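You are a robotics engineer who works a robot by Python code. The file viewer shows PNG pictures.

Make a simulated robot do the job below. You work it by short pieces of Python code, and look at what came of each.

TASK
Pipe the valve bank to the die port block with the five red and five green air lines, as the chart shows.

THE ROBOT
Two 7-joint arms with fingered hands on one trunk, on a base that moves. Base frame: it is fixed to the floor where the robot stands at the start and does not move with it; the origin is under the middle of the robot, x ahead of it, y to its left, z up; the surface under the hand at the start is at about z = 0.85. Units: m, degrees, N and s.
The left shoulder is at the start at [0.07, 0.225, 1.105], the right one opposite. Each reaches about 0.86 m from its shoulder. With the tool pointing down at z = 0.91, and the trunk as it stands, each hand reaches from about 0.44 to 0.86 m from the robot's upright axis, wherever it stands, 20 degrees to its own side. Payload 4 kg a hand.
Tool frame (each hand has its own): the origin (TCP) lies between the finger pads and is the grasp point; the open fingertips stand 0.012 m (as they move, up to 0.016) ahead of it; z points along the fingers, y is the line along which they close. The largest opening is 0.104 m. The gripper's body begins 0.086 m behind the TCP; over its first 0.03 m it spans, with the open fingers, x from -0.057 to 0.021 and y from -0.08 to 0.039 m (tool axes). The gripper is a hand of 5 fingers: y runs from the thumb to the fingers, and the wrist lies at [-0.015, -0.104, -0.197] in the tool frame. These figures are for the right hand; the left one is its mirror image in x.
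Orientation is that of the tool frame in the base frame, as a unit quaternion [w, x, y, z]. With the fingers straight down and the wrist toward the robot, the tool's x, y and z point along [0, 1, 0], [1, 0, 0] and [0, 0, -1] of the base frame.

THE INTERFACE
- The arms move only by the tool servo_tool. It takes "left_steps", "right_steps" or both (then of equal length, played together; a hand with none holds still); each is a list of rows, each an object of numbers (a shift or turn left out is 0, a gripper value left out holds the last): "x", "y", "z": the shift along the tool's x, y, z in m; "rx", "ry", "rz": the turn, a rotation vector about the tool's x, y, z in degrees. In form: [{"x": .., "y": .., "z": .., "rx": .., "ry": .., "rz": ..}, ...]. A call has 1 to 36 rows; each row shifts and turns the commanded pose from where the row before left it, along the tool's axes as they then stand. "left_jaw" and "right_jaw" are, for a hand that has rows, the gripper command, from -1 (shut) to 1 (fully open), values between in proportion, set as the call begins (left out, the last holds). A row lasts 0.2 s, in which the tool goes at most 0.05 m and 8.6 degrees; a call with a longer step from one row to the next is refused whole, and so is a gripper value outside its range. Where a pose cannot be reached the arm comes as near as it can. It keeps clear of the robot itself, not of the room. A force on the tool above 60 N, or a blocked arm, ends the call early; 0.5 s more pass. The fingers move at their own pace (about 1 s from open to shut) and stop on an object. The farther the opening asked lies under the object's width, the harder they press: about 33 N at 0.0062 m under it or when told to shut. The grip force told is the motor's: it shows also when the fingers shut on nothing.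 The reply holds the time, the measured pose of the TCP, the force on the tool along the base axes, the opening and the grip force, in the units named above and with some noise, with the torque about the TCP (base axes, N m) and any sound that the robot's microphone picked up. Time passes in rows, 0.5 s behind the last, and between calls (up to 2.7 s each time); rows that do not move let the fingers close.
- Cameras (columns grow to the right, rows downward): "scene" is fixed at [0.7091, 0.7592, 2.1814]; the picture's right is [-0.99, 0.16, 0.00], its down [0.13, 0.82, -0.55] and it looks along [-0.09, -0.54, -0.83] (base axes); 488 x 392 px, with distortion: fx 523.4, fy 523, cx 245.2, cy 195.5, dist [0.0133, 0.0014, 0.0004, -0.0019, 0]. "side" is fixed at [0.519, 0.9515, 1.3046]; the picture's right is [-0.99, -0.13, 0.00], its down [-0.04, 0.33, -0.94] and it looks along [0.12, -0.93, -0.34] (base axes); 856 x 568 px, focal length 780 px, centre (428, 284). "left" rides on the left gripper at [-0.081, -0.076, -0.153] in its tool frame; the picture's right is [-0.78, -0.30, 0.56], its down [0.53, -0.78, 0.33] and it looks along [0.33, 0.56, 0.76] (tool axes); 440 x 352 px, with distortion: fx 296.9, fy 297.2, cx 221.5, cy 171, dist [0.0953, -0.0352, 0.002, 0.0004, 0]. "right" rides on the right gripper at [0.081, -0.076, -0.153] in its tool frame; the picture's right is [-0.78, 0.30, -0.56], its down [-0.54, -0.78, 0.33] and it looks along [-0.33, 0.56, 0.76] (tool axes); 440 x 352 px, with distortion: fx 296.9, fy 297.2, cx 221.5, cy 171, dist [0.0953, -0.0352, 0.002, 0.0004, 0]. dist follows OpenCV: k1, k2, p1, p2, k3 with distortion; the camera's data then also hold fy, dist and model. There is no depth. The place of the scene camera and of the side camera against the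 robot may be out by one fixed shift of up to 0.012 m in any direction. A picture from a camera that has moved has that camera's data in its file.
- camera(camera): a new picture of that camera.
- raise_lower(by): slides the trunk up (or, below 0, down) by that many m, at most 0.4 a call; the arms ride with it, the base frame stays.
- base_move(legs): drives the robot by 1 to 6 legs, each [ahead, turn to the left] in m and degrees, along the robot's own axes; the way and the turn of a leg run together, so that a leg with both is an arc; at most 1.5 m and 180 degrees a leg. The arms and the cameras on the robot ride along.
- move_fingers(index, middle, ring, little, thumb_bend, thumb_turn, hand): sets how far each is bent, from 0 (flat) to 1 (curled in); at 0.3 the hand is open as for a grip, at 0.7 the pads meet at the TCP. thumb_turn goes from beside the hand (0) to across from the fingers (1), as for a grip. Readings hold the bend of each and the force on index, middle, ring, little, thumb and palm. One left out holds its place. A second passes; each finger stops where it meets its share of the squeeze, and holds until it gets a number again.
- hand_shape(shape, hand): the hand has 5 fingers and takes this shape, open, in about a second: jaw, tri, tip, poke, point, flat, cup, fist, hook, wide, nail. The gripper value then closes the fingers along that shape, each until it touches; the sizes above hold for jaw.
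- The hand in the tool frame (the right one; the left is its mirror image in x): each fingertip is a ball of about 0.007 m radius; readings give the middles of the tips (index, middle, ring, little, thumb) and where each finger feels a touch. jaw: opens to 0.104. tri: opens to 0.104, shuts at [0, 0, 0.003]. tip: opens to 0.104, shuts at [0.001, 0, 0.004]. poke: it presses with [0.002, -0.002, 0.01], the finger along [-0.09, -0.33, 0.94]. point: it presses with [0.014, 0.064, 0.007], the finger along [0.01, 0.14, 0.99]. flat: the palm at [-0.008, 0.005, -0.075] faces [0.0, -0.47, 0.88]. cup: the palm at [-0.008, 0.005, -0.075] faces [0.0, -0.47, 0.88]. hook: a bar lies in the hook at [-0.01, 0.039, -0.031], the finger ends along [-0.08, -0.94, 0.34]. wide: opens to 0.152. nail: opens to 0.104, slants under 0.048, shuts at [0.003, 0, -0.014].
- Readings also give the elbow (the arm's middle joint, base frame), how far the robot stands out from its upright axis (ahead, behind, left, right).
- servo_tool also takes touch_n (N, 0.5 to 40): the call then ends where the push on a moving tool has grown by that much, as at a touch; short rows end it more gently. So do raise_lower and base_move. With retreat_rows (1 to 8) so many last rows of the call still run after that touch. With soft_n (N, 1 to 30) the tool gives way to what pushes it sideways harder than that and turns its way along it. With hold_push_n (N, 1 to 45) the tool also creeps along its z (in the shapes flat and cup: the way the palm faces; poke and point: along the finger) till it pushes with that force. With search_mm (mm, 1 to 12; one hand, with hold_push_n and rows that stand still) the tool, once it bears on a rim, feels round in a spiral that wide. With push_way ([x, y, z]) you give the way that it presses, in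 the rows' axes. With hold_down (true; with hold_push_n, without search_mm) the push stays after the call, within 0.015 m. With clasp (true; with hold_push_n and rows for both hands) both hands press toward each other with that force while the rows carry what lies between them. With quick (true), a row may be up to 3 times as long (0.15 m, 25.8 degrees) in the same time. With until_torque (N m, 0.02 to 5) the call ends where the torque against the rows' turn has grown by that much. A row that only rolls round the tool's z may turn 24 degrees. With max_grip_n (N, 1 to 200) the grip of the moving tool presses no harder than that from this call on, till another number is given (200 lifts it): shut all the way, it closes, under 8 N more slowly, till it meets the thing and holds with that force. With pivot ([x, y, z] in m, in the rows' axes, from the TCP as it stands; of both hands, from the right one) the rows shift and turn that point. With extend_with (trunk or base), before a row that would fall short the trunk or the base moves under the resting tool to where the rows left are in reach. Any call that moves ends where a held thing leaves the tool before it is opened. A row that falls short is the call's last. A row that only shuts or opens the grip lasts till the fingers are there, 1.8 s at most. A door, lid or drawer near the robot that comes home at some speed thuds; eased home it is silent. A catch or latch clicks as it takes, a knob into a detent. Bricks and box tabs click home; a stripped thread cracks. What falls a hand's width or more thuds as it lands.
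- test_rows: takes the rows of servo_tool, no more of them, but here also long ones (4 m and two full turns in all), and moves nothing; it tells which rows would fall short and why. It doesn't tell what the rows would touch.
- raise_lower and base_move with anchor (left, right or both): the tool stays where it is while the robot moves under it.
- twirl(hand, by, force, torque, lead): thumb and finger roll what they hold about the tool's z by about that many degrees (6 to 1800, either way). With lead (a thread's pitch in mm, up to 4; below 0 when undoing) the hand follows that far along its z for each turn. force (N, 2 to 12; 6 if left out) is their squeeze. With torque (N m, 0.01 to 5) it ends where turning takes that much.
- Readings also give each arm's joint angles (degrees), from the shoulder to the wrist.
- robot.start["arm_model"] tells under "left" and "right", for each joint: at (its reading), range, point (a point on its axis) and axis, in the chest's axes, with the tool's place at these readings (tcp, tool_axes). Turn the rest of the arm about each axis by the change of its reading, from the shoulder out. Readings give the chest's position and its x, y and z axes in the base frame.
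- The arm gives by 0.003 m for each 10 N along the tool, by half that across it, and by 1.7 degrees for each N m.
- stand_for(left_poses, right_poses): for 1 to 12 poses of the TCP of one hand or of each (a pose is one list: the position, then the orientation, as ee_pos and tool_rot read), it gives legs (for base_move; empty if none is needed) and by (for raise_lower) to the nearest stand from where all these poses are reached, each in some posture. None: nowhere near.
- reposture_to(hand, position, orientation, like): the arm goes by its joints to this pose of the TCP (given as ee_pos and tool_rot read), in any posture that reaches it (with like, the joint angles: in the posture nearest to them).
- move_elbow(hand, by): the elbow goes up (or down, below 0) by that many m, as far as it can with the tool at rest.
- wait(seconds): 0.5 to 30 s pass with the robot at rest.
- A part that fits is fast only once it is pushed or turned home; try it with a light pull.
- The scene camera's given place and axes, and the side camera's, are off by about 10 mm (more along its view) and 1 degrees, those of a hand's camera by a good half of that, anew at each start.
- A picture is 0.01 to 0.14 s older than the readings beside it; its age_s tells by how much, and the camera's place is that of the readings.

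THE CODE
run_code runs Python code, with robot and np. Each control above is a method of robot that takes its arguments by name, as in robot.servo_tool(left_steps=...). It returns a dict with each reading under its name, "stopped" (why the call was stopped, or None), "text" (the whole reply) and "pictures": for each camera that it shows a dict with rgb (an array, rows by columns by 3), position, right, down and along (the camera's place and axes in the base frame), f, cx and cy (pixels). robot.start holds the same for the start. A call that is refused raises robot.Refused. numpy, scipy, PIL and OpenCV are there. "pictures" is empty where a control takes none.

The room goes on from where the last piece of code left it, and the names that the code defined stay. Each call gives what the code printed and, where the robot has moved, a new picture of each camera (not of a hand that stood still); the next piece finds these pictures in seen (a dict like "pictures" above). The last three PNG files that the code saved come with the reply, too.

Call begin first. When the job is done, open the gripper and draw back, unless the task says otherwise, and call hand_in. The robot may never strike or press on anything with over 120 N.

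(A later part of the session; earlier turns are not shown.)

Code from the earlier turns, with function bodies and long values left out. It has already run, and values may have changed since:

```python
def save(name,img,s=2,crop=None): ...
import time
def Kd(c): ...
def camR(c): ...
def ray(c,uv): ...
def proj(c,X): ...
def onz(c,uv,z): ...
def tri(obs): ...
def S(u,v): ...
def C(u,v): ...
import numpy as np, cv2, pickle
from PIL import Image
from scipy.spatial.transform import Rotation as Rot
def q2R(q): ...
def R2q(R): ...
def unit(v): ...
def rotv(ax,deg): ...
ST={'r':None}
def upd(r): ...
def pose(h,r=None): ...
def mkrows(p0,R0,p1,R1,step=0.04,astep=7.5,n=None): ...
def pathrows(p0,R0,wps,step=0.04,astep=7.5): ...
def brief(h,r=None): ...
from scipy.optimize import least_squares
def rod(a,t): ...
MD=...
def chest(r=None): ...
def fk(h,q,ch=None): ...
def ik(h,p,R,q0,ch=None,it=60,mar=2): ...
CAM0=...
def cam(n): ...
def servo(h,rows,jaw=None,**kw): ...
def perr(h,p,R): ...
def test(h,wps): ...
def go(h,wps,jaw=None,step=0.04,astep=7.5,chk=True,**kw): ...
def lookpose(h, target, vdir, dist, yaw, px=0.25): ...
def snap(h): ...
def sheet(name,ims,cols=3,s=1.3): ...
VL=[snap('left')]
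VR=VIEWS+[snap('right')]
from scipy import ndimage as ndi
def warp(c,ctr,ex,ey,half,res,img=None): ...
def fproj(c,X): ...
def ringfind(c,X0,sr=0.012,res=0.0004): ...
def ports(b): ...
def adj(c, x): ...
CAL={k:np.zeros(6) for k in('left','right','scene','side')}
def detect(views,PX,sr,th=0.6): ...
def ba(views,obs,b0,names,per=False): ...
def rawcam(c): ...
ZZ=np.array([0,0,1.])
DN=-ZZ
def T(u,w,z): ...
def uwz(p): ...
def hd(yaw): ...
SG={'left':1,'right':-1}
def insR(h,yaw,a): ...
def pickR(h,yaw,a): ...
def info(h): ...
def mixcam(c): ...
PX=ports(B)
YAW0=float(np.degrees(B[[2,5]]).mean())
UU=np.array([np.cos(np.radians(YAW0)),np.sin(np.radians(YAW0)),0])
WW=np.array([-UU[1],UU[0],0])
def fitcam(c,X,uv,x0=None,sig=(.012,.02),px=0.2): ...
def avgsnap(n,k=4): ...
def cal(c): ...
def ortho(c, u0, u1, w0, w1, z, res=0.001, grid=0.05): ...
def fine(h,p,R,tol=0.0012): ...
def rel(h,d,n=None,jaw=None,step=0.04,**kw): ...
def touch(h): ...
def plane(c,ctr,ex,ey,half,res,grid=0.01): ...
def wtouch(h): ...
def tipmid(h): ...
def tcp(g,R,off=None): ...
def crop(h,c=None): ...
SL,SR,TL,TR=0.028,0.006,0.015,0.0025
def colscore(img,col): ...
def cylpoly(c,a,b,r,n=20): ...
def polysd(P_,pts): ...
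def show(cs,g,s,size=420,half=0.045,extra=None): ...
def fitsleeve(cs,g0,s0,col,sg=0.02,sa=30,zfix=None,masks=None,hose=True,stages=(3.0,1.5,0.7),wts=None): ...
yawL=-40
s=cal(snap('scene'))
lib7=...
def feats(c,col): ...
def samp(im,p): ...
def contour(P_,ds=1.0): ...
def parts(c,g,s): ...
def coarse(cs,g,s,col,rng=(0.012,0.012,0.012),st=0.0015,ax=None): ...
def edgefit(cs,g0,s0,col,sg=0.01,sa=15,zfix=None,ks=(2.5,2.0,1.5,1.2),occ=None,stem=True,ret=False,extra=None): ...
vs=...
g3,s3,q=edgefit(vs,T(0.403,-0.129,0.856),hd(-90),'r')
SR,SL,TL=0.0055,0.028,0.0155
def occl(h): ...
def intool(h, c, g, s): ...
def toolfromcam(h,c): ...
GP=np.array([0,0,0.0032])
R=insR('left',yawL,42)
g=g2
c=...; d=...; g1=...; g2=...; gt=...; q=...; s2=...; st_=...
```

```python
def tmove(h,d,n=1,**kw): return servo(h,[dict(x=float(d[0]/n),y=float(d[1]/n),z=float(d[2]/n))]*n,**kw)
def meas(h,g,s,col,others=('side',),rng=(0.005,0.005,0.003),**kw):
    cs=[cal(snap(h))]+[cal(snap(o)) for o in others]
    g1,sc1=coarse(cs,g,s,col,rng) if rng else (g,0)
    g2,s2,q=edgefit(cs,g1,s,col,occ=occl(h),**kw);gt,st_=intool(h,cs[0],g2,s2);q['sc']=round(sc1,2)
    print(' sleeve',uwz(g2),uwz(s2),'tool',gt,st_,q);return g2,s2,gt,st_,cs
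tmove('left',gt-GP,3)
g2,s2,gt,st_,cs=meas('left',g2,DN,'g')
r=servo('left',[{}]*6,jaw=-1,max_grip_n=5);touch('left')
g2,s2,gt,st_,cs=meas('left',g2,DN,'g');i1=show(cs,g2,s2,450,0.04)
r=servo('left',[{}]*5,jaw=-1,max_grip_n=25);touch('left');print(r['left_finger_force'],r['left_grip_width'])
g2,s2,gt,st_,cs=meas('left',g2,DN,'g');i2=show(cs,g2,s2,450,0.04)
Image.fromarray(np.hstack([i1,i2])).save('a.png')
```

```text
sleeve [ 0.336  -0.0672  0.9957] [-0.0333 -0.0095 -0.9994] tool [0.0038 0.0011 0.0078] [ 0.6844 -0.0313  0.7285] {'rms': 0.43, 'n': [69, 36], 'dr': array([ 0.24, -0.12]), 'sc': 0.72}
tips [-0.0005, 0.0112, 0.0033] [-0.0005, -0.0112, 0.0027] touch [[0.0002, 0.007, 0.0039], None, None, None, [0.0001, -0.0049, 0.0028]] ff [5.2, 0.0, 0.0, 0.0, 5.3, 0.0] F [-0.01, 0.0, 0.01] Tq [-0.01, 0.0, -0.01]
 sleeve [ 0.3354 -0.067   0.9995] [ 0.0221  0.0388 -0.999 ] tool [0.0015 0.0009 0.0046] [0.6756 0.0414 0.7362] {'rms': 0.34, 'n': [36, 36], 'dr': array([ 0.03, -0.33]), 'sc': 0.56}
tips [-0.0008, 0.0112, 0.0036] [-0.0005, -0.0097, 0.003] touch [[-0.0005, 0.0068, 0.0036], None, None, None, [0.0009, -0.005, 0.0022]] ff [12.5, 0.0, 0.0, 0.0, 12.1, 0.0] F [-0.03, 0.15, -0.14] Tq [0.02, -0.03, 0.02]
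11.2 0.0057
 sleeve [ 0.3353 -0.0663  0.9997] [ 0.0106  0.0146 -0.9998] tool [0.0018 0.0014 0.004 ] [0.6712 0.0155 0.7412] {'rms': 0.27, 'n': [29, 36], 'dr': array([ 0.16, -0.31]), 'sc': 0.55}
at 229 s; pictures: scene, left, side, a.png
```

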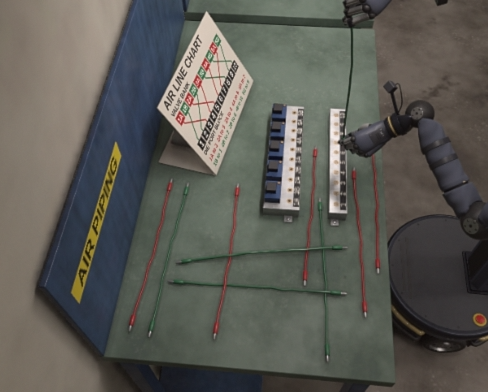

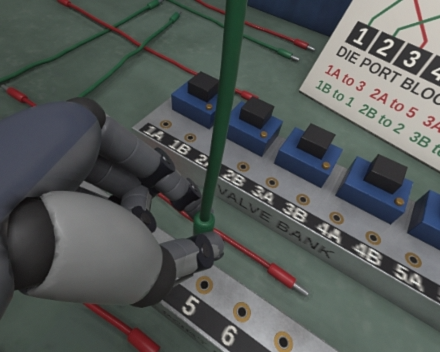

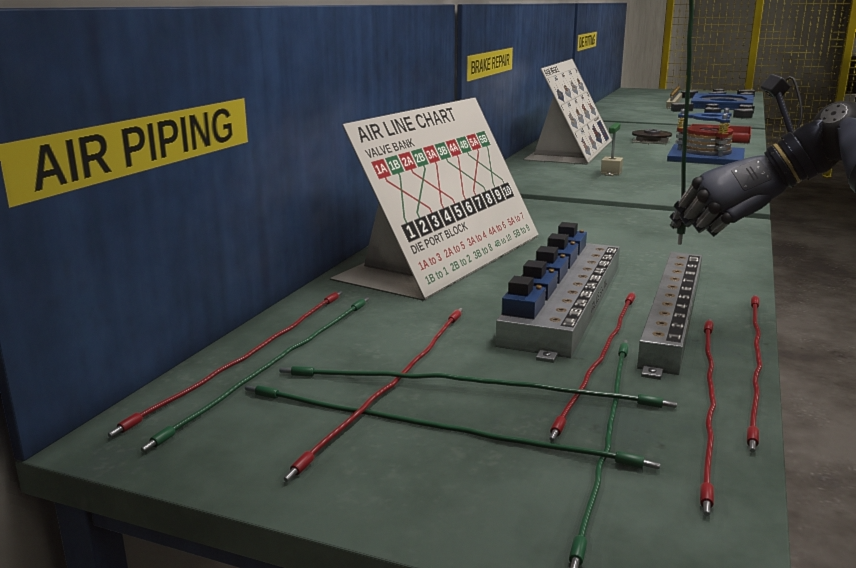

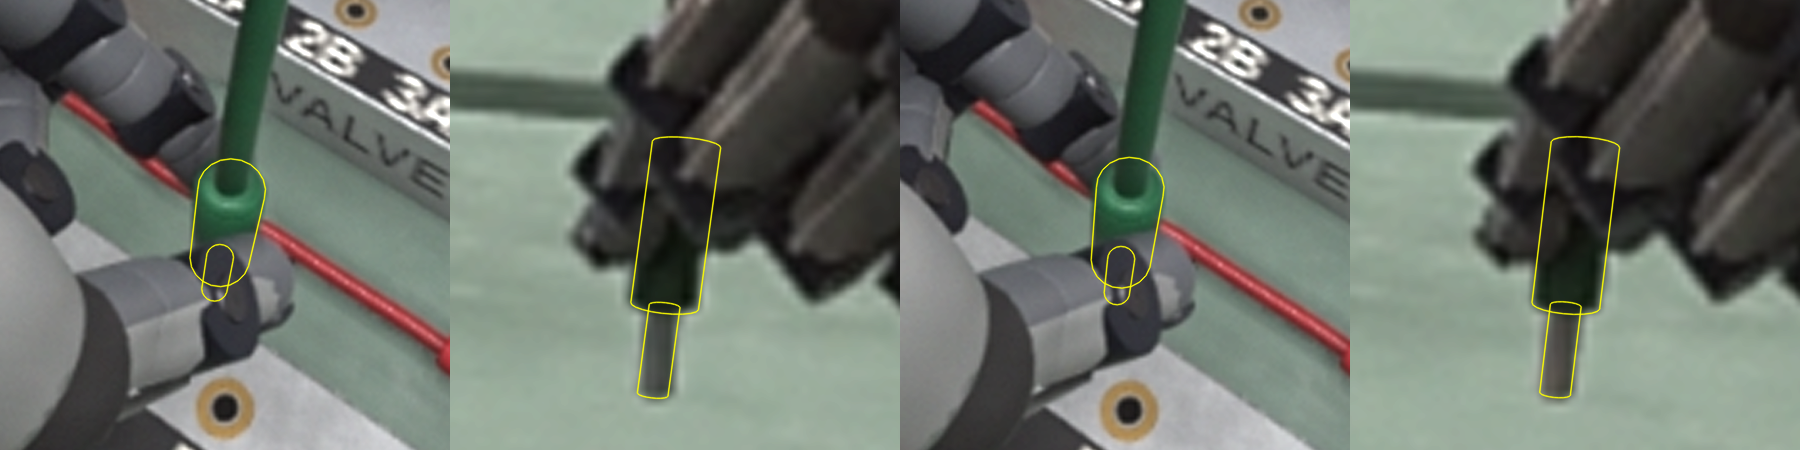

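```python
r=servo('left',[{}]*5,jaw=-1,max_grip_n=200);touch('left');print(r['left_finger_force'],r['left_grip_width'])
g2,s2,gt,st_,cs=meas('left',g2,DN,'g',rng=None);ims=[show(cs,g2,s2,400,0.04)];sv=[]
for g,R in((T(0.42,-0.16,1.36),pickR('right',-30,40)),(T(0.46,-0.26,1.26),pickR('right',-50,50)),(T(0.46,-0.28,1.12),pickR('right',-60,70))):
    r=go('right',[(tcp(g,R),R)],step=0.015,astep=4);upd(robot.wait(seconds=3));touch('left');print(ST['r']['right_finger forces'])
    g2,s2,gt,st_,cs=meas('left',g2,s2,'g',rng=None);ims.append(show(cs,g2,s2,400,0.04));sv.append(cs[1]['rgb'][0:400,450:856])
sheet('a.png',ims,2,1);sheet('b.png',sv,3,1.3)
```

```text
tips [-0.0031, 0.0106, 0.0038] [-0.0005, -0.009, 0.0037] touch [[-0.0019, 0.007, 0.0043], None, None, None, [0.0002, -0.0041, 0.0024]] ff [15.5, 0.1, 0.1, 0.0, 15.0, 0.1] F [-0.02, 0.07, 0.17] Tq [0.02, 0.01, 0.0]
14.8 0.0058
 sleeve [ 0.3364 -0.0671  1.0008] [ 0.021  -0.0276 -0.9994] tool [-0.0001  0.0015  0.004 ] [ 0.6447 -0.0102  0.7644] {'rms': 0.27, 'n': [24, 35], 'dr': array([ 0.37, -0.26]), 'sc': 0}
tips [-0.0031, 0.0106, 0.0038] [-0.0026, -0.0095, 0.0026] touch [[-0.0018, 0.0065, 0.0041], None, None, None, [-0.0017, -0.005, 0.003]] ff [14.4, 0.0, 0.0, 0.0, 13.3, 0.0] F [-0.1, -0.05, -0.01] Tq [-0.03, -0.01, 0.01]
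[23.2, 0.0, 0.1, 0.0, 21.7, 0.2]
 sleeve [ 0.3364 -0.0673  1.0009] [ 0.0591 -0.0682 -0.9959] tool [-0.0003  0.0013  0.0039] [ 0.6016 -0.0168  0.7987] {'rms': 0.23, 'n': [22, 36], 'dr': array([ 0.3 , -0.24]), 'sc': 0}
tips [-0.002, 0.0111, 0.0042] [-0.0023, -0.0094, 0.0035] touch [[-0.0018, 0.0074, 0.0033], None, None, None, [-0.001, -0.005, 0.0037]] ff [14.3, 0.0, 0.0, 0.1, 13.7, 0.0] F [-0.07, 0.34, 0.01] Tq [0.05, 0.03, -0.01]
[24.4, 0.0, 0.0, 0.0, 22.2, 0.0]
 sleeve [ 0.3353 -0.0676  1.0001] [ 0.0565 -0.0808 -0.9951] tool [0.0008 0.0005 0.0041] [ 0.5969 -0.0276  0.802 ] {'rms': 0.28, 'n': [37, 35], 'dr': array([ 0.32, -0.3 ]), 'sc': 0}
tips [-0.0018, 0.0092, 0.0032] [-0.0005, -0.0096, 0.0032] touch [[-0.0004, 0.0059, 0.0019], None, None, None, [-0.0005, -0.0052, 0.0023]] ff [12.0, 0.0, 0.0, 0.0, 12.8, 0.0] F [-0.11, 0.0, 0.01] Tq [0.0, 0.0, -0.01]
[24.8, 0.0, 0.0, 0.0, 22.3, 0.0]
 sleeve [ 0.3336 -0.0668  0.9999] [ 0.0502 -0.0662 -0.9965] tool [ 0.0023 -0.      0.0031] [ 0.6083 -0.0204  0.7935] {'rms': 0.3, 'n': [8, 36], 'dr': array([-0.01, -0.16]), 'sc': 0}
at 248 s; pictures: scene, right, side, a.png, b.png
```

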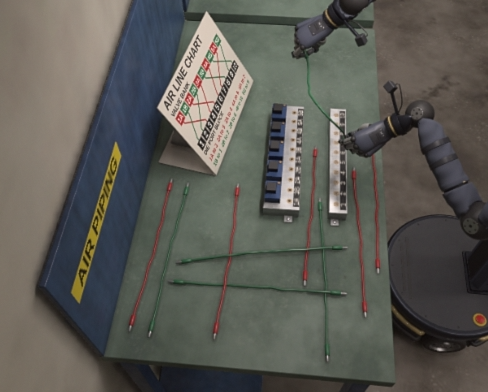

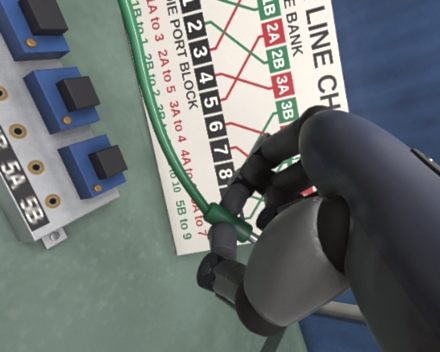

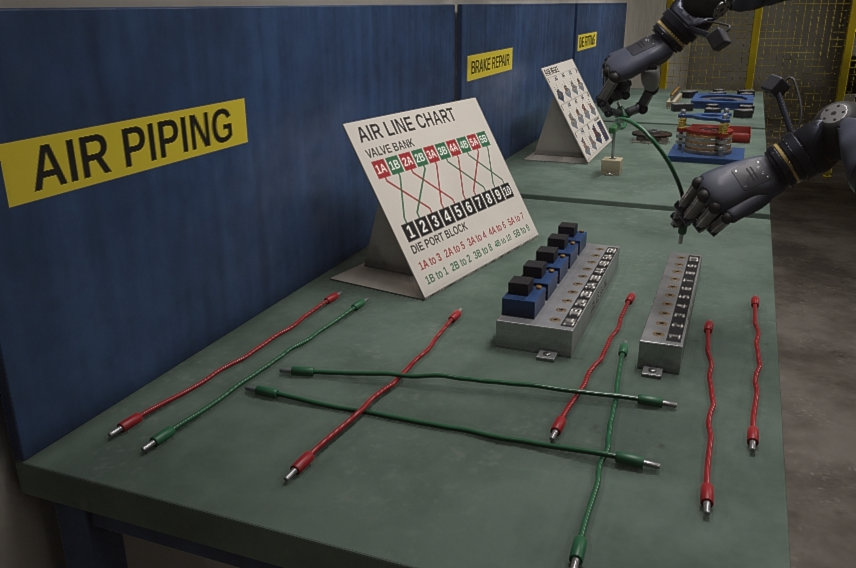

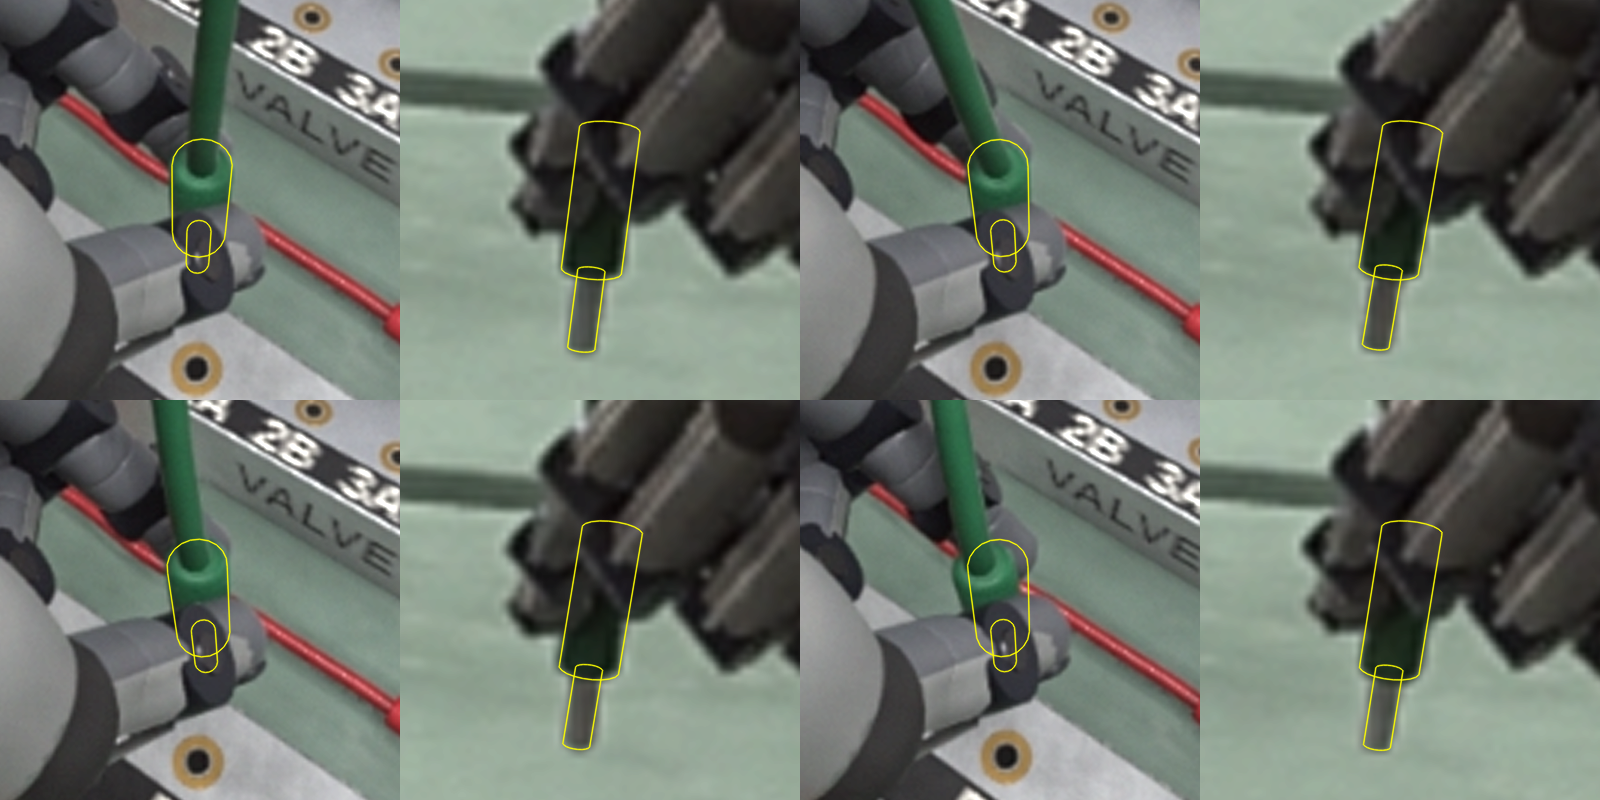

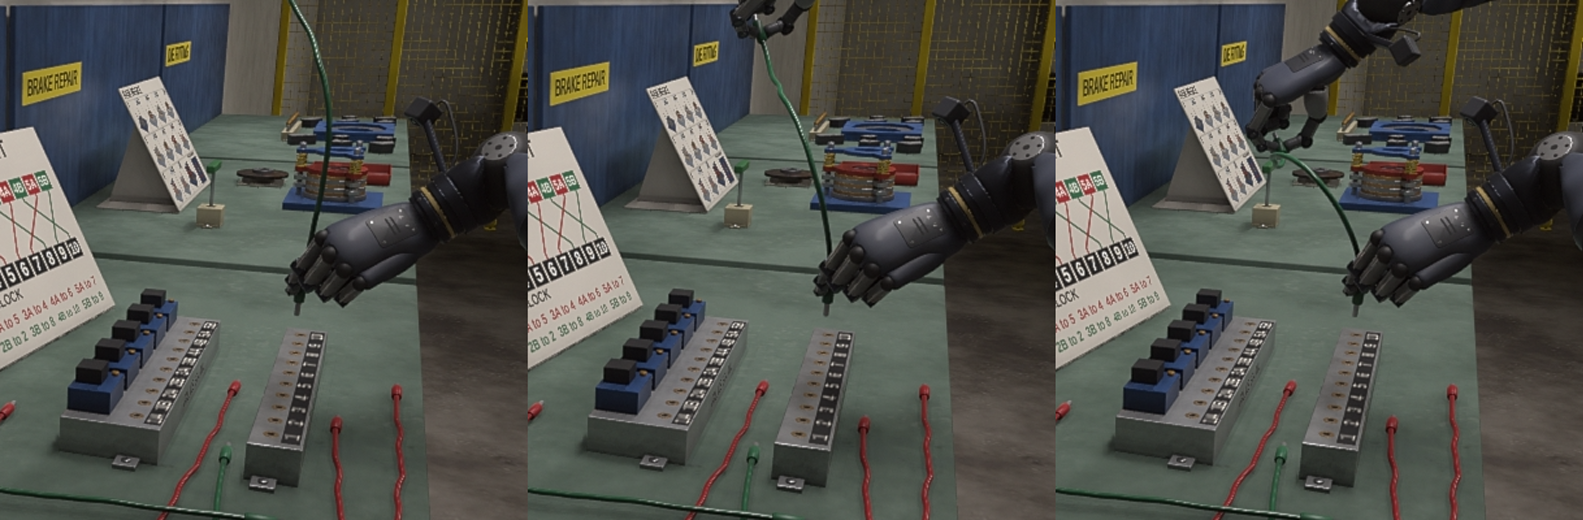

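```python
def capuv(h,c,col='g'):
    ch=feats(c,col)[0];return None
ims=[]
for i in range(4):
    r=upd(robot.wait(seconds=4));touch('left');c=cal(snap('left'));ims.append(c['rgb'][185:265,165:245])
    g2,s2,q=edgefit([c,cal(snap('side'))],g2,s2,'g',occ=occl('left'),ks=(4,3,2,1.5,1.2));print(r['time_s'],intool('left',c,g2,s2),q)
sheet('a.png',ims,4,5)
```

```text
tips [-0.0018, 0.0092, 0.0032] [-0.0005, -0.0096, 0.0032] touch [[0.0, 0.0062, 0.0019], None, None, None, [-0.0002, -0.0055, 0.002]] ff [12.0, 0.1, 0.0, 0.0, 12.6, 0.1] F [-0.16, 0.28, 0.06] Tq [-0.05, -0.01, -0.02]
252.2 (array([0.004 , 0.0001, 0.003 ]), array([ 0.516 , -0.0706,  0.8538])) {'rms': 0.24, 'n': [26, 37], 'dr': array([ 0.03, -0.37])}
tips [-0.0036, -0.0106, -0.0006] [0.0067, 0.0072, -0.001] touch None ff [0.1, 0.0, 0.1, 0.0, 0.1, 0.0] F [-0.23, 0.31, 0.02] Tq [0.0, 0.0, 0.02]
256.2 (array([ 0.0006, -0.0027,  0.006 ]), array([0.7147, 0.0678, 0.6962])) {'rms': 0.34, 'n': [11, 16], 'dr': array([-0.01, -0.01])}
tips [-0.0038, -0.012, -0.0014] [0.0064, 0.01, -0.0022] touch None ff [0.0, 0.0, 0.0, 0.0, 0.0, 0.0] F [-0.28, 0.32, 0.1] Tq [-0.03, 0.01, -0.01]
261.8 (array([ 0.0015, -0.002 ,  0.0068]), array([0.6879, 0.0318, 0.7252])) {'rms': 0.33, 'n': [12, 15], 'dr': array([ 0.  , -0.01])}
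tips [-0.005, -0.0127, -0.0027] [0.0064, 0.01, -0.0022] touch None ff [0.0, 0.1, 0.0, 0.0, 0.0, 0.0] F [-0.16, 0.28, 0.03] Tq [-0.04, 0.02, 0.01]
267.8 (array([0.0039, 0.0027, 0.0025]), array([ 0.5377, -0.1649,  0.827 ])) {'rms': 0.34, 'n': [18, 13], 'dr': array([0., 0.])}
at 268 s; pictures: scene, left, side, a.png
```

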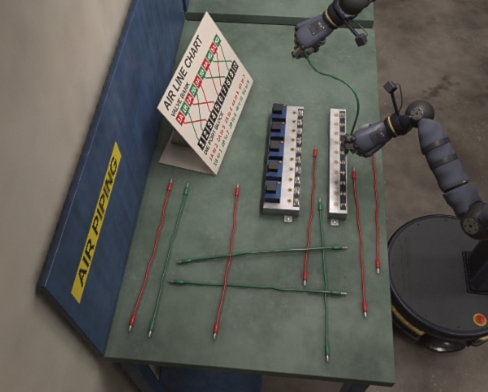

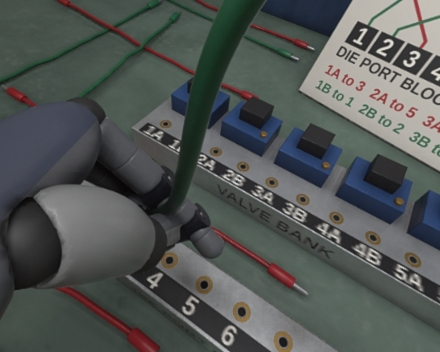

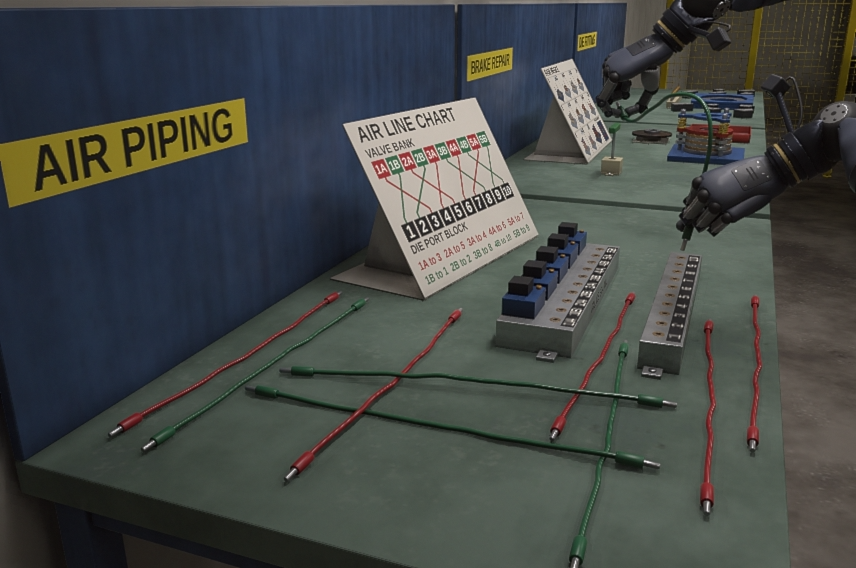

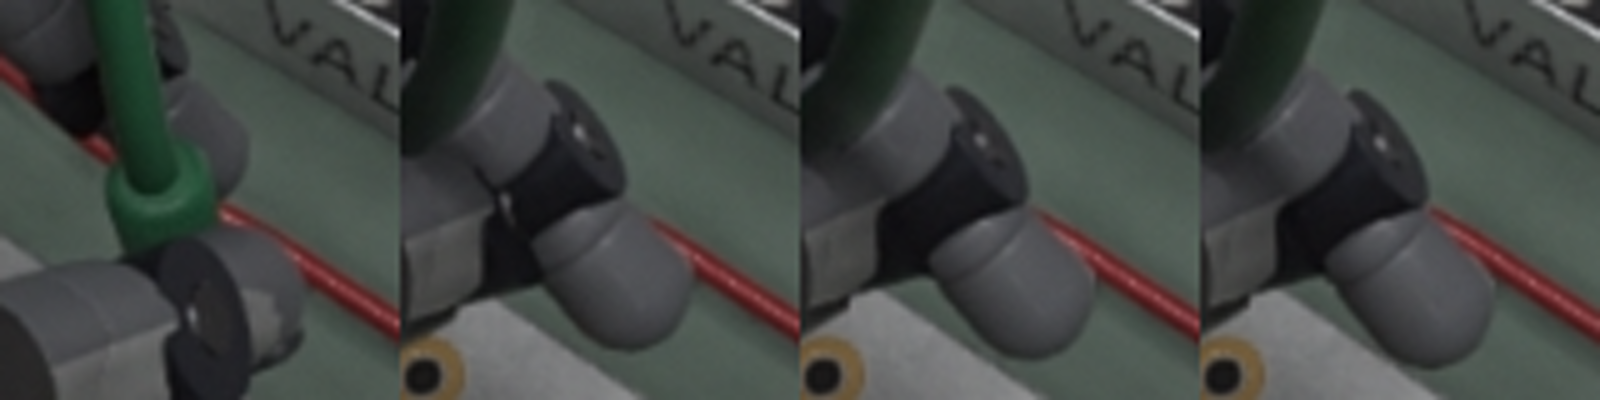

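```python
servo('left',[{}]*5,jaw=0.0)
for g,R in((T(0.44,-0.20,1.30),pickR('right',-40,50)),(T(0.42,-0.14,1.43),pickR('right',-20,35))):
    r=go('right',[(tcp(g,R),R)],step=0.02,astep=5)
touch('right')
p,R=pose('left');go('left',[(p-0.08*hd(yawL)+[0,0,0.04],R)],step=0.02)
def insU(h,yaw,a): return insR(h,yaw+180,-a)
def chestat(u,w,z,yaw=0): return T(u,w,z),np.array([hd(yaw),hd(yaw+90),ZZ]).T
def iks(h,p,R,ch=None,n=14,seed=0):
    rs=np.random.RandomState(seed);out=[];rg=MD[h]['rg']
    for i in range(n):
        q0=np.array([rs.uniform(20,110),rs.uniform(10,70),rs.uniform(-110,-20),rs.uniform(50,120),rs.uniform(-150,150),rs.uniform(-100,100),rs.uniform(-150,150)])
        q,e,pts=ik(h,p,R,q0,ch)
        if e<0.001: out.append((float(np.min(np.minimum(q-rg[:,0],rg[:,1]-q))),q,pts))
    out.sort(key=lambda t:-t[0]);return out
for nm,X,yaw,a in(('v10',PX[9],-30,52),('v10',PX[9],-10,52),('v1',PX[0],-30,52),('d10',PX[19],0,62),('d1',PX[10],0,62)):
  for bu,bw in((-0.12,-0.25),(-0.12,-0.1),(-0.19,-0.05)):
    R=insU('left',yaw,a);o=iks('left',X+[0,0,0.016],R,chestat(bu,bw,1.345),8)
    print(nm,yaw,bu,bw,[(round(m),np.round(q).astype(int).tolist(),round(pts[3][2],2)) for m,q,pts in o[:2]])
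```

```text
tips [0.0039, 0.0081, -0.0138] [0.0034, -0.0117, -0.0147] touch [[0.0024, 0.0029, -0.0109], None, None, None, [0.0027, -0.007, -0.0138]] ff [24.9, 0.1, 0.0, 0.1, 23.3, 0.0] F [0.3, 0.6, 0.2] Tq [0.0, -0.03, 0.01]
v10 -30 -0.12 -0.25 [(49, [53, 26, -85, 69, -51, 25, 37], np.float64(1.16)), (45, [63, 25, -102, 69, -21, 20, 18], np.float64(1.2))]
v10 -30 -0.12 -0.1 [(27, [57, 4, -93, 54, -52, 17, 44], np.float64(1.17)), (27, [51, 4, -80, 54, 108, -23, -127], np.float64(1.14))]
v10 -30 -0.19 -0.05 []
v10 -10 -0.12 -0.25 [(50, [50, 27, -86, 80, 35, -11, -42], np.float64(1.15)), (50, [49, 27, -84, 80, 38, -12, -46], np.float64(1.15))]
v10 -10 -0.12 -0.1 [(27, [50, 4, -85, 64, 22, -17, -30], np.float64(1.13)), (26, [46, 3, -78, 64, 27, -18, -43], np.float64(1.12))]
v10 -10 -0.19 -0.05 [(2, [56, -21, -85, 16, -52, 12, 45], np.float64(1.18)), (2, [60, -21, -108, 17, -11, 10, 28], np.float64(1.19))]
v1 -30 -0.12 -0.25 [(42, [52, 47, -81, 44, -25, 66, 1], np.float64(1.2)), (42, [60, 47, -100, 44, -9, 64, -4], np.float64(1.22))]
v1 -30 -0.12 -0.1 [(64, [47, 43, -73, 66, -41, 45, 19], np.float64(1.18)), (57, [56, 44, -90, 66, -25, 41, 10], np.float64(1.2))]
v1 -30 -0.19 -0.05 [(42, [60, 28, -91, 44, -23, 48, 11], np.float64(1.19)), (42, [54, 27, -74, 44, -41, 51, 17], np.float64(1.17))]
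d10 0 -0.12 -0.25 [(39, [23, 31, -76, 105, -33, -32, -1], np.float64(1.08)), (39, [14, 28, -65, 105, -26, -28, -17], np.float64(1.06))]
d10 0 -0.12 -0.1 [(30, [31, 7, -87, 88, -33, -43, 3], np.float64(1.06)), (30, [27, 7, -81, 88, -33, -41, -3], np.float64(1.05))]
d10 0 -0.19 -0.05 [(19, [39, -4, -86, 68, -29, -35, 6], np.float64(1.09)), (18, [32, -5, -76, 68, -29, -31, -5], np.float64(1.07))]
d1 0 -0.12 -0.25 [(47, [-8, 67, -36, 97, 8, 20, -33], np.float64(1.21)), (47, [13, 73, -64, 97, 39, 23, -57], np.float64(1.24))]
d1 0 -0.12 -0.1 [(35, [-1, 52, -44, 109, -15, -4, -20], np.float64(1.13)), (35, [-1, 52, -44, 109, -20, -4, -14], np.float64(1.13))]
d1 0 -0.19 -0.05 [(45, [21, 46, -61, 99, -19, -9, -9], np.float64(1.12)), (45, [22, 46, -63, 99, -24, -10, -2], np.float64(1.12))]
at 278 s; pictures: scene, right, left, side
```

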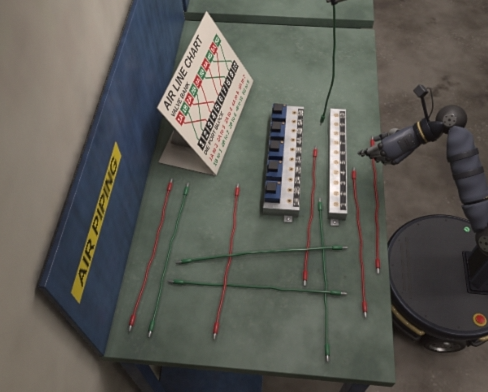

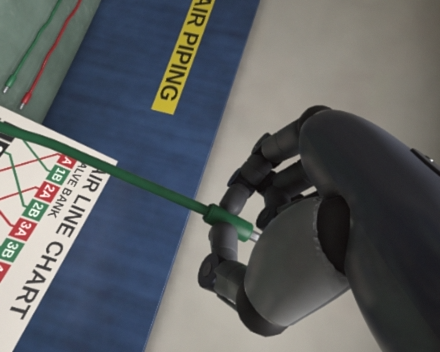

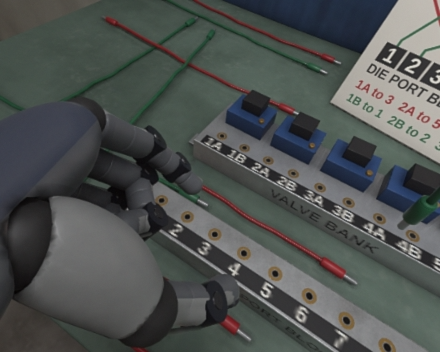

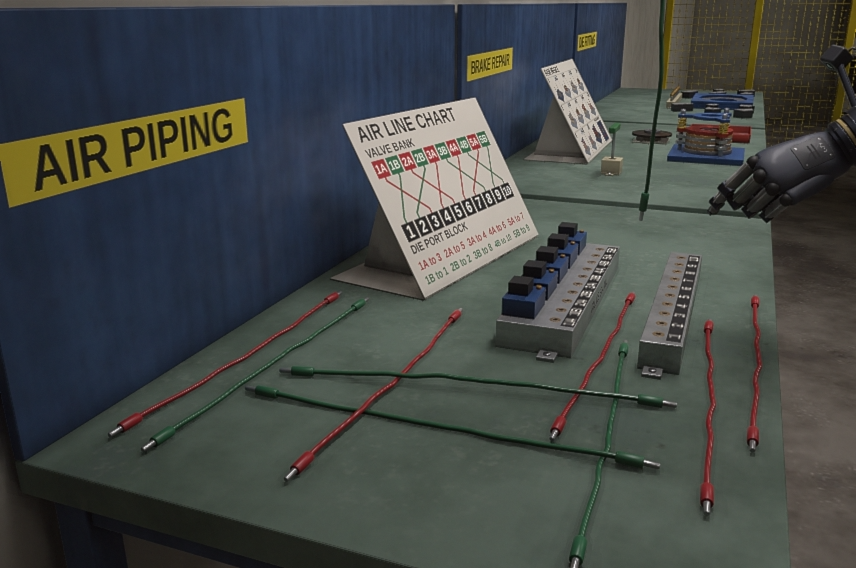

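```python
def basepos():
    x,y,th=ST['r']['robot x, y, heading'];return uwz([x,y,0])[:2],th-YAW0
def basego(u,w,head=0,**kw):
    b,th=basepos();d=np.array([u,w])-b;L=np.linalg.norm(d);a=np.degrees(np.arctan2(d[1],d[0]))
    if abs(a)>90: a=a-180*np.sign(a);L=-L
    legs=[[0,float(a-th)],[float(L),0],[0,float(head-a)]] if abs(L)>0.008 else [[0,float(head-th)]]
    r=upd(robot.base_move(legs=legs,**kw));print('base',legs,basepos(),r['stopped']);return r
# draw both hands in a little first, so that they stay over the bench
R=pickR('right',-20,35);go('right',[(tcp(T(0.36,-0.10,1.44),R),R)],step=0.02)
go('left',[(T(0.28,0.12,1.12),insR('left',-80,30))])
basego(-0.10,-0.11);touch('right');info('left');info('right')
```

```text
base [[0, -32.95652752336077], [0.11280444282485551, 0], [0, 33.535329425768175]] (array([-0.094 , -0.1123]), -0.6788019024074057) None
tips [0.0039, 0.0081, -0.0138] [0.0034, -0.0117, -0.0147] touch [[0.0015, 0.0033, -0.0109], None, None, None, [0.0041, -0.0073, -0.0145]] ff [24.0, 0.1, 0.1, 0.0, 22.9, 0.0] F [-0.5, 0.6, 0.0] Tq [0.01, 0.0, -0.01]
left uwz [0.3767 0.0557 1.1211] q [22.8, 53.2, -25.0, 133.9, 43.2, -74.0, 73.2] elb [0.0776 0.3695 1.1605] F [-0.8, 0.1, 0.2] w 0.0523 ff [0.1, 0.0, 0.0, 0.0, 0.0, 0.1] chest [-0.0978 -0.1099  1.3472]
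right uwz [ 0.467  -0.1674  1.434 ] q [124.8, 33.9, -91.0, 109.5, 69.4, -62.9, -2.6] elb [ 0.2006 -0.5104  1.5088] F [-0.5, 0.6, 0.0] w 0.0051 ff [24.0, 0.1, 0.1, 0.0, 22.9, 0.0] chest [-0.0978 -0.1099  1.3472]
at 289 s; pictures: scene, right, left, side
```

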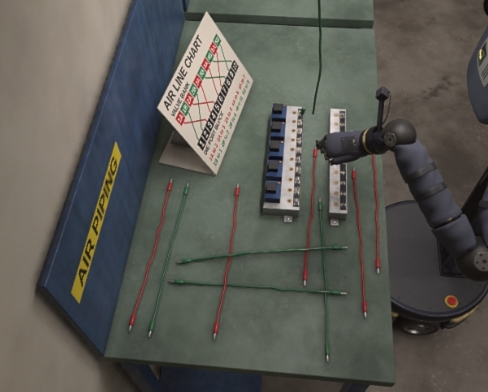

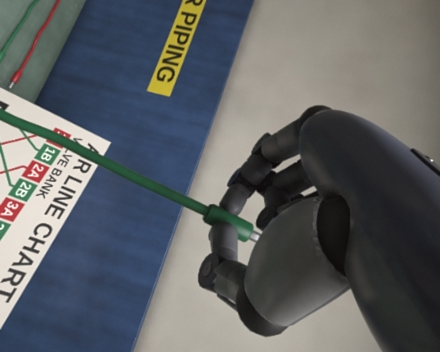

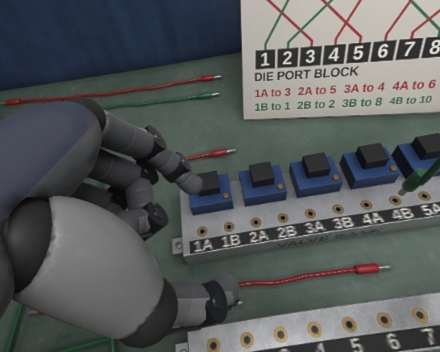

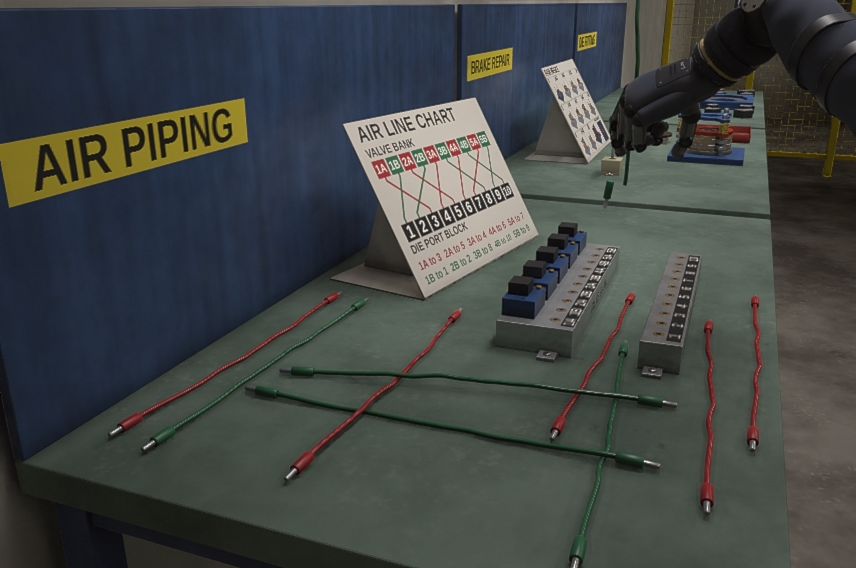

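```python
ims=[]
for i in range(6):
    upd(robot.wait(seconds=0.5 if i<3 else 2));ims.append(snap('side')['rgb'][130:230,570:690])
sheet('a.png',ims,6,2.5)
```

```text
at 302 s; pictures: scene, side, a.png
```

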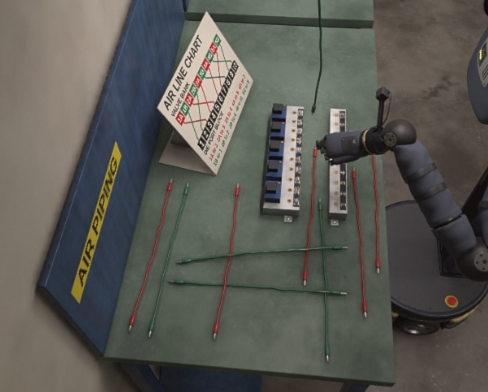

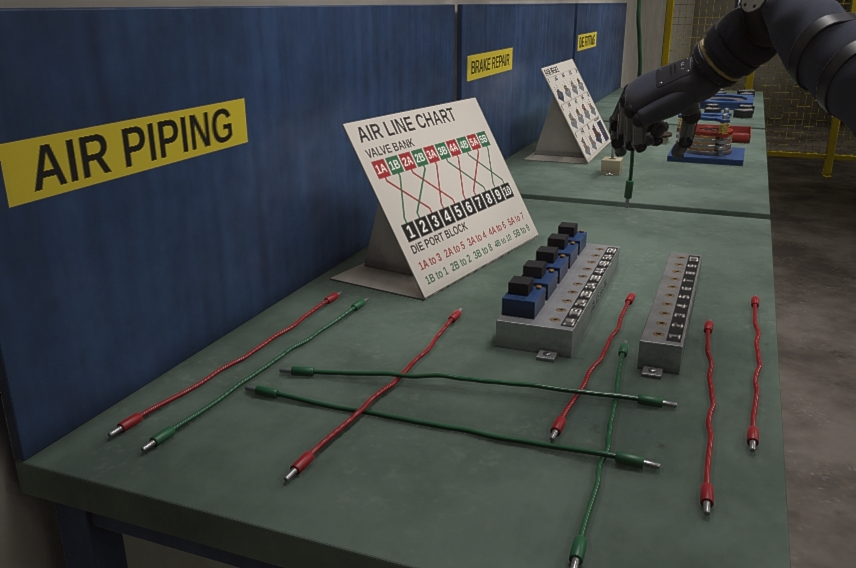

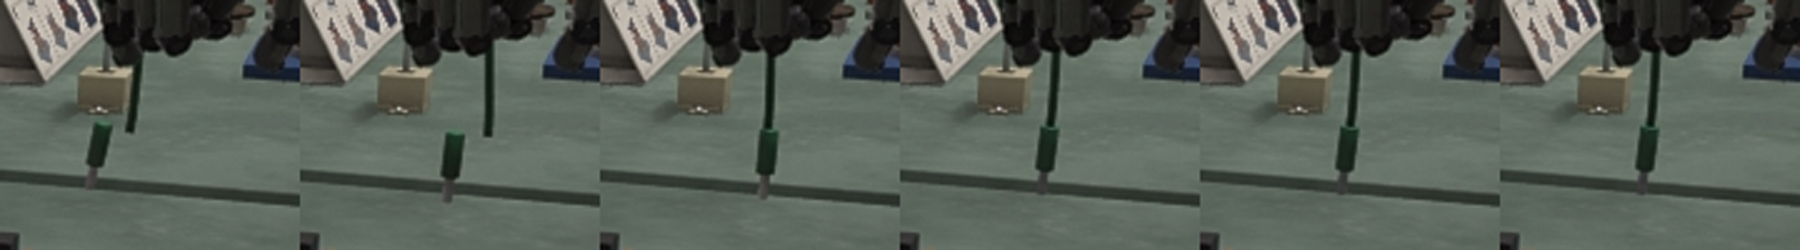

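```python
lib8=r'''
def insU(h,yaw,a): return insR(h,yaw+180,-a)
HS=np.array([[0,0.013,0.004,.007],[0,0.022,-0.0085,.008],[-0.003,0.034,-0.025,.009],[-0.008,0.033,-0.05,.009],[-0.012,0.03,-0.077,.012],
 [0.012,0.03,-0.023,.009],[0.029,0.03,-0.026,.009],[0.045,0.025,-0.035,.009],[0.01,0.004,-0.032,.008],[0.027,0.003,-0.036,.008],[0.04,0,-0.044,.008],[0.045,0.025,-0.078,.012],[0.02,0.03,-0.078,.012],
 [0,-0.014,0.003,.0085],[0,-0.026,-0.014,.009],[-0.003,-0.04,-0.049,.012],[-0.003,-0.035,-0.08,.019],
 [0.0,0.0,-0.105,.022],[0.036,0.0,-0.105,.022],[0.015,-0.04,-0.13,.038],[0.015,-0.07,-0.155,.038],[0.015,-0.104,-0.197,.047],[-0.085,-0.083,-0.162,.027],[-0.05,-0.09,-0.17,.012]])
HN=['itip','idip','ipip','iprox','imcp','mpip','rpip','lpip','mdip','rdip','ldip','lmcp','mmcp','ttip','tip_','tmcp','tbase','palm1','palm2','palm3','palm4','wrist','cam','rod']
def hsph(h,p,R):
    S_=HS.copy();S_[:,0]*=SG[h];return p+S_[:,:3]@R.T,S_[:,3]
BOX={'table':(0.193,0.915,-0.75,0.565,0.80,0.85),'die':(0.309,0.358,-0.29,0.112,0.85,0.8903),'vb':(0.445,0.551,-0.29,0.112,0.85,0.8903),'valve':(0.503,0.55,-0.28,0.10,0.85,0.921),'sol':(0.518,0.549,-0.27,0.09,0.85,0.938),'wall':(0.915,1.0,-1,0.57,0.8,1.45)}
_a,_b=np.array([0.703,-0.015,0.85]),np.array([0.625,-0.43,0.85]);_n=unit([0.415,-0.078,0])
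CHP=np.array([_a+(_b-_a)*i+_n*(0.155*j)+np.array([0,0,0.275*j]) for i in np.linspace(0,1,29) for j in np.linspace(0,1,22)]+[_a+(_b-_a)*i+_n*0.19*j for i in(0,0.03) for j in np.linspace(0,1,12)])
def clear(X,r,skip=()):
    Q=uwz(X);best=(9,None,None)
    for k,b in BOX.items():
        if k in skip: continue
        lo,hi=np.array(b[0::2]),np.array(b[1::2]);d=np.maximum(lo-Q,Q-hi);d=np.linalg.norm(np.maximum(d,0),axis=1)+np.minimum(d.max(1),0)-r;i=d.argmin()
        if d[i]<best[0]: best=(round(float(d[i]),4),k,int(i))
    d=np.linalg.norm(Q[:,None]-CHP[None],axis=2).min(1)-r-0.005;i=d.argmin()
    if d[i]<best[0]: best=(round(float(d[i]),4),'chart',int(i))
    return best
def hclear(h,p,R,notips=False):
    X,r=hsph(h,p,R);idx=[i for i in range(len(r)) if not(notips and i in(0,1,13,14))];b=clear(X[idx],r[idx]);return b[0],b[1],HN[idx[b[2]]]
def armsph(h):
    p,R=pose(h);X,r=hsph(h,p,R);w=X[21];e=np.array(ST['r'][h+'_elbow']);t=np.linspace(0.2,1,5)[:,None]
    return np.vstack([X,w+(e-w)*t]),np.r_[r,[0.055]*5]
def pathclear(h,wps,other=True):
    p0,R0=pose(h);best=(9,);o='left' if h=='right' else 'right';XO,rO=armsph(o)
    for p,R in wps:
        rv=Rot.from_matrix(R0.T@R).as_rotvec()
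        for t in np.linspace(0.1,1,10):
            pp,RR=p0+(p-p0)*t,R0@Rot.from_rotvec(rv*t).as_matrix();b=hclear(h,pp,RR,True)
            if b[0]<best[0]: best=b
            if other:
                X,r=hsph(h,pp,RR);d=np.linalg.norm(X[:,None]-XO[None],axis=2)-r[:,None]-rO[None]
                if d.min()<best[0]: i,j=np.unravel_index(d.argmin(),d.shape);best=(round(float(d.min()),4),'other:'+(HN[j] if j<len(HN) else 'forearm'),HN[i])
        p0,R0=p,R
    return best
def sgo(h,wps,minc=0.004,**kw):
    b=pathclear(h,wps)
    if b[0]<minc: print('CLEARANCE',b);raise RuntimeError('clearance')
    return go(h,wps,**kw)
'''
open('lib8.py','w').write(lib8); exec(lib8)
for nm,X in(('v10',PX[9]),('v5',PX[4]),('d9',PX[18])):
    for yaw in(0,-20,-40,-60):
        print(nm,yaw,[(a,)+hclear('left',X+[0,0,0.014]-insU('left',yaw,a)@GP,insU('left',yaw,a),True) for a in(45,50,55,60)])
vs=[cal(v) for v in(VL[8],VL[2],VR[0],VR[9])]
Image.fromarray(np.hstack([show([v],T(0.52,-0.05,0.91),None,450,0.07,extra=[T(0.503,-0.05,0.8903),T(0.503,-0.05,0.917),T(0.518,-0.09,0.936),T(0.445,-0.05,0.8903)]) for v in vs])).save('a.png')
```

```text
v10 0 [(45, 0.0231, 'vb', 'ipip'), (50, 0.0211, 'vb', 'ipip'), (55, 0.0157, 'die', 'cam'), (60, 0.0025, 'die', 'cam')]
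v10 -20 [(45, 0.0229, 'vb', 'ipip'), (50, 0.021, 'vb', 'ipip'), (55, 0.0122, 'die', 'cam'), (60, -0.004, 'die', 'cam')]
v10 -40 [(45, 0.0237, 'vb', 'ipip'), (50, 0.0221, 'vb', 'ipip'), (55, 0.0204, 'vb', 'ipip'), (60, 0.0103, 'die', 'cam')]
v10 -60 [(45, 0.0096, 'valve', 'tmcp'), (50, 0.0077, 'valve', 'tmcp'), (55, 0.0061, 'valve', 'tmcp'), (60, -0.004, 'vb', 'cam')]
v5 0 [(45, 0.0228, 'vb', 'ipip'), (50, 0.0209, 'vb', 'ipip'), (55, 0.0157, 'die', 'cam'), (60, 0.0025, 'die', 'cam')]
v5 -20 [(45, 0.0229, 'vb', 'ipip'), (50, 0.021, 'vb', 'ipip'), (55, 0.0122, 'die', 'cam'), (60, -0.004, 'die', 'cam')]
v5 -40 [(45, 0.0237, 'vb', 'ipip'), (50, 0.0221, 'vb', 'ipip'), (55, 0.0204, 'vb', 'ipip'), (60, 0.0103, 'die', 'cam')]
v5 -60 [(45, 0.0096, 'valve', 'tmcp'), (50, 0.0077, 'valve', 'tmcp'), (55, 0.0061, 'valve', 'tmcp'), (60, 0.0036, 'vb', 'cam')]
d9 0 [(45, 0.0228, 'die', 'ipip'), (50, 0.0209, 'die', 'ipip'), (55, 0.0187, 'die', 'ipip'), (60, 0.0165, 'die', 'ipip')]
d9 -20 [(45, 0.0228, 'die', 'ipip'), (50, 0.0209, 'die', 'ipip'), (55, 0.0189, 'die', 'ipip'), (60, 0.0168, 'die', 'ipip')]
d9 -40 [(45, 0.0235, 'die', 'ipip'), (50, 0.0218, 'die', 'ipip'), (55, 0.02, 'die', 'ipip'), (60, 0.0182, 'die', 'ipip')]
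d9 -60 [(45, 0.0239, 'die', 'ipip'), (50, 0.0221, 'die', 'ipip'), (55, 0.0122, 'die', 'cam'), (60, -0.004, 'die', 'cam')]
at 302 s; pictures: a.png
```

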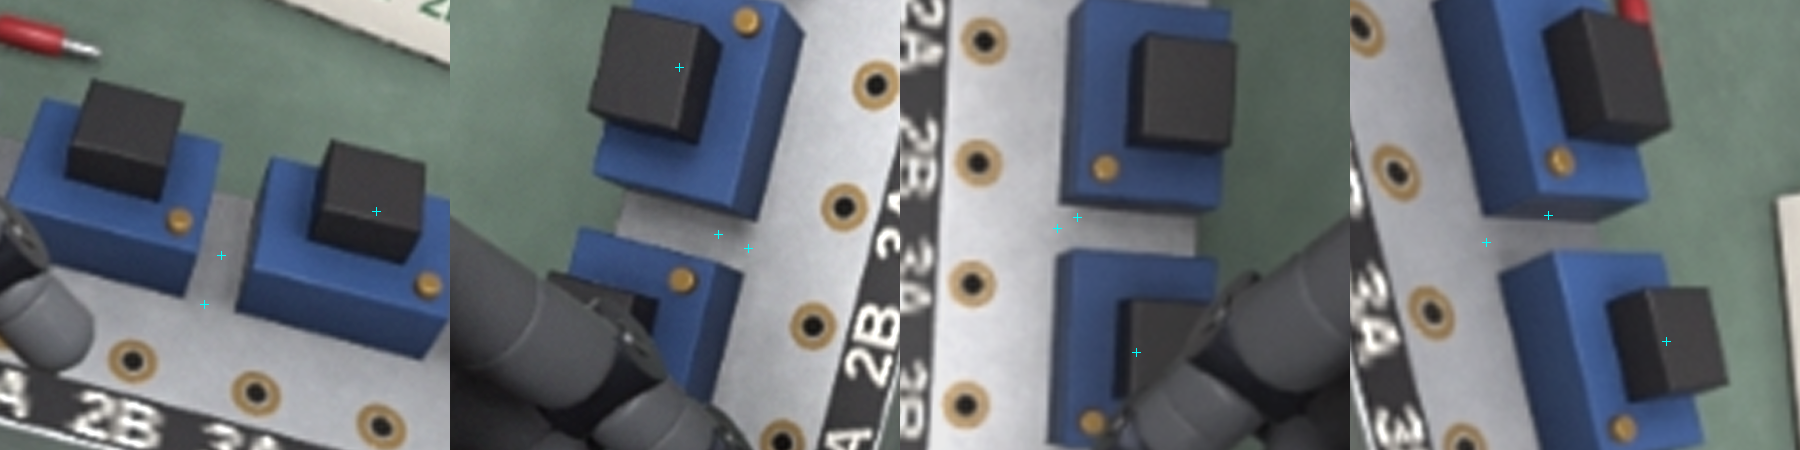

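```python
d=cal(snap('side'));s=cal(snap('scene'))
g,_=tri([(d,(629,189)),(s,(314,107))]);print(uwz(g),_)
tgt=T(0.468,-0.26,0.972)
rel('right',tgt-g,step=0.01);upd(robot.wait(seconds=2));info('right')
yawL,aL=-40,55;R=insU('left',yawL,aL)
pm=T(0.36,0.03,1.10);p=tgt-R@GP-0.05*hd(yawL)
servo('left',[{}]*2,jaw=-0.45)
sgo('left',[(pm,insU('left',0,10)),(T(0.38,-0.1,1.05),R),(p,R)]);fine('left',p,R);info('left')
g2,s2,gt,st_,cs=meas('left',tgt,DN,'g',rng=(0.015,0.015,0.009))
Image.fromarray(show(cs,g2,s2,600,0.04)).save('a.png')
```

```text
[ 0.4225 -0.167   1.0201] [0.001, 0.001]
right uwz [ 0.5126 -0.2626  1.3865] q [118.0, 47.5, -94.4, 110.0, 67.5, -53.1, -14.4] elb [ 0.1772 -0.5689  1.4553] F [-1.0, -0.6, -0.1] w 0.0052 ff [24.0, 0.1, 0.1, 0.0, 22.7, 0.0] chest [-0.097  -0.1117  1.347 ]
left uwz [ 0.4283 -0.2269  0.9743] q [35.5, 16.0, -55.6, 84.9, 79.5, -43.9, -115.9] elb [0.1729 0.1839 1.092 ] F [0.1, -0.1, 0.5] w 0.0285 ff [0.0, 0.0, 0.0, 0.0, 0.2, 0.1] chest [-0.0973 -0.1113  1.347 ]
 sleeve [ 0.4734 -0.2729  0.9703] [ 0.0484  0.0475 -0.9977] tool [0.0344 0.0066 0.0547] [-0.8115 -0.0675  0.5802] {'rms': 0.16, 'n': [15, 49], 'dr': array([ 0.01, -0.14]), 'sc': 0.51}
at 315 s; pictures: scene, right, left, side, a.png
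```

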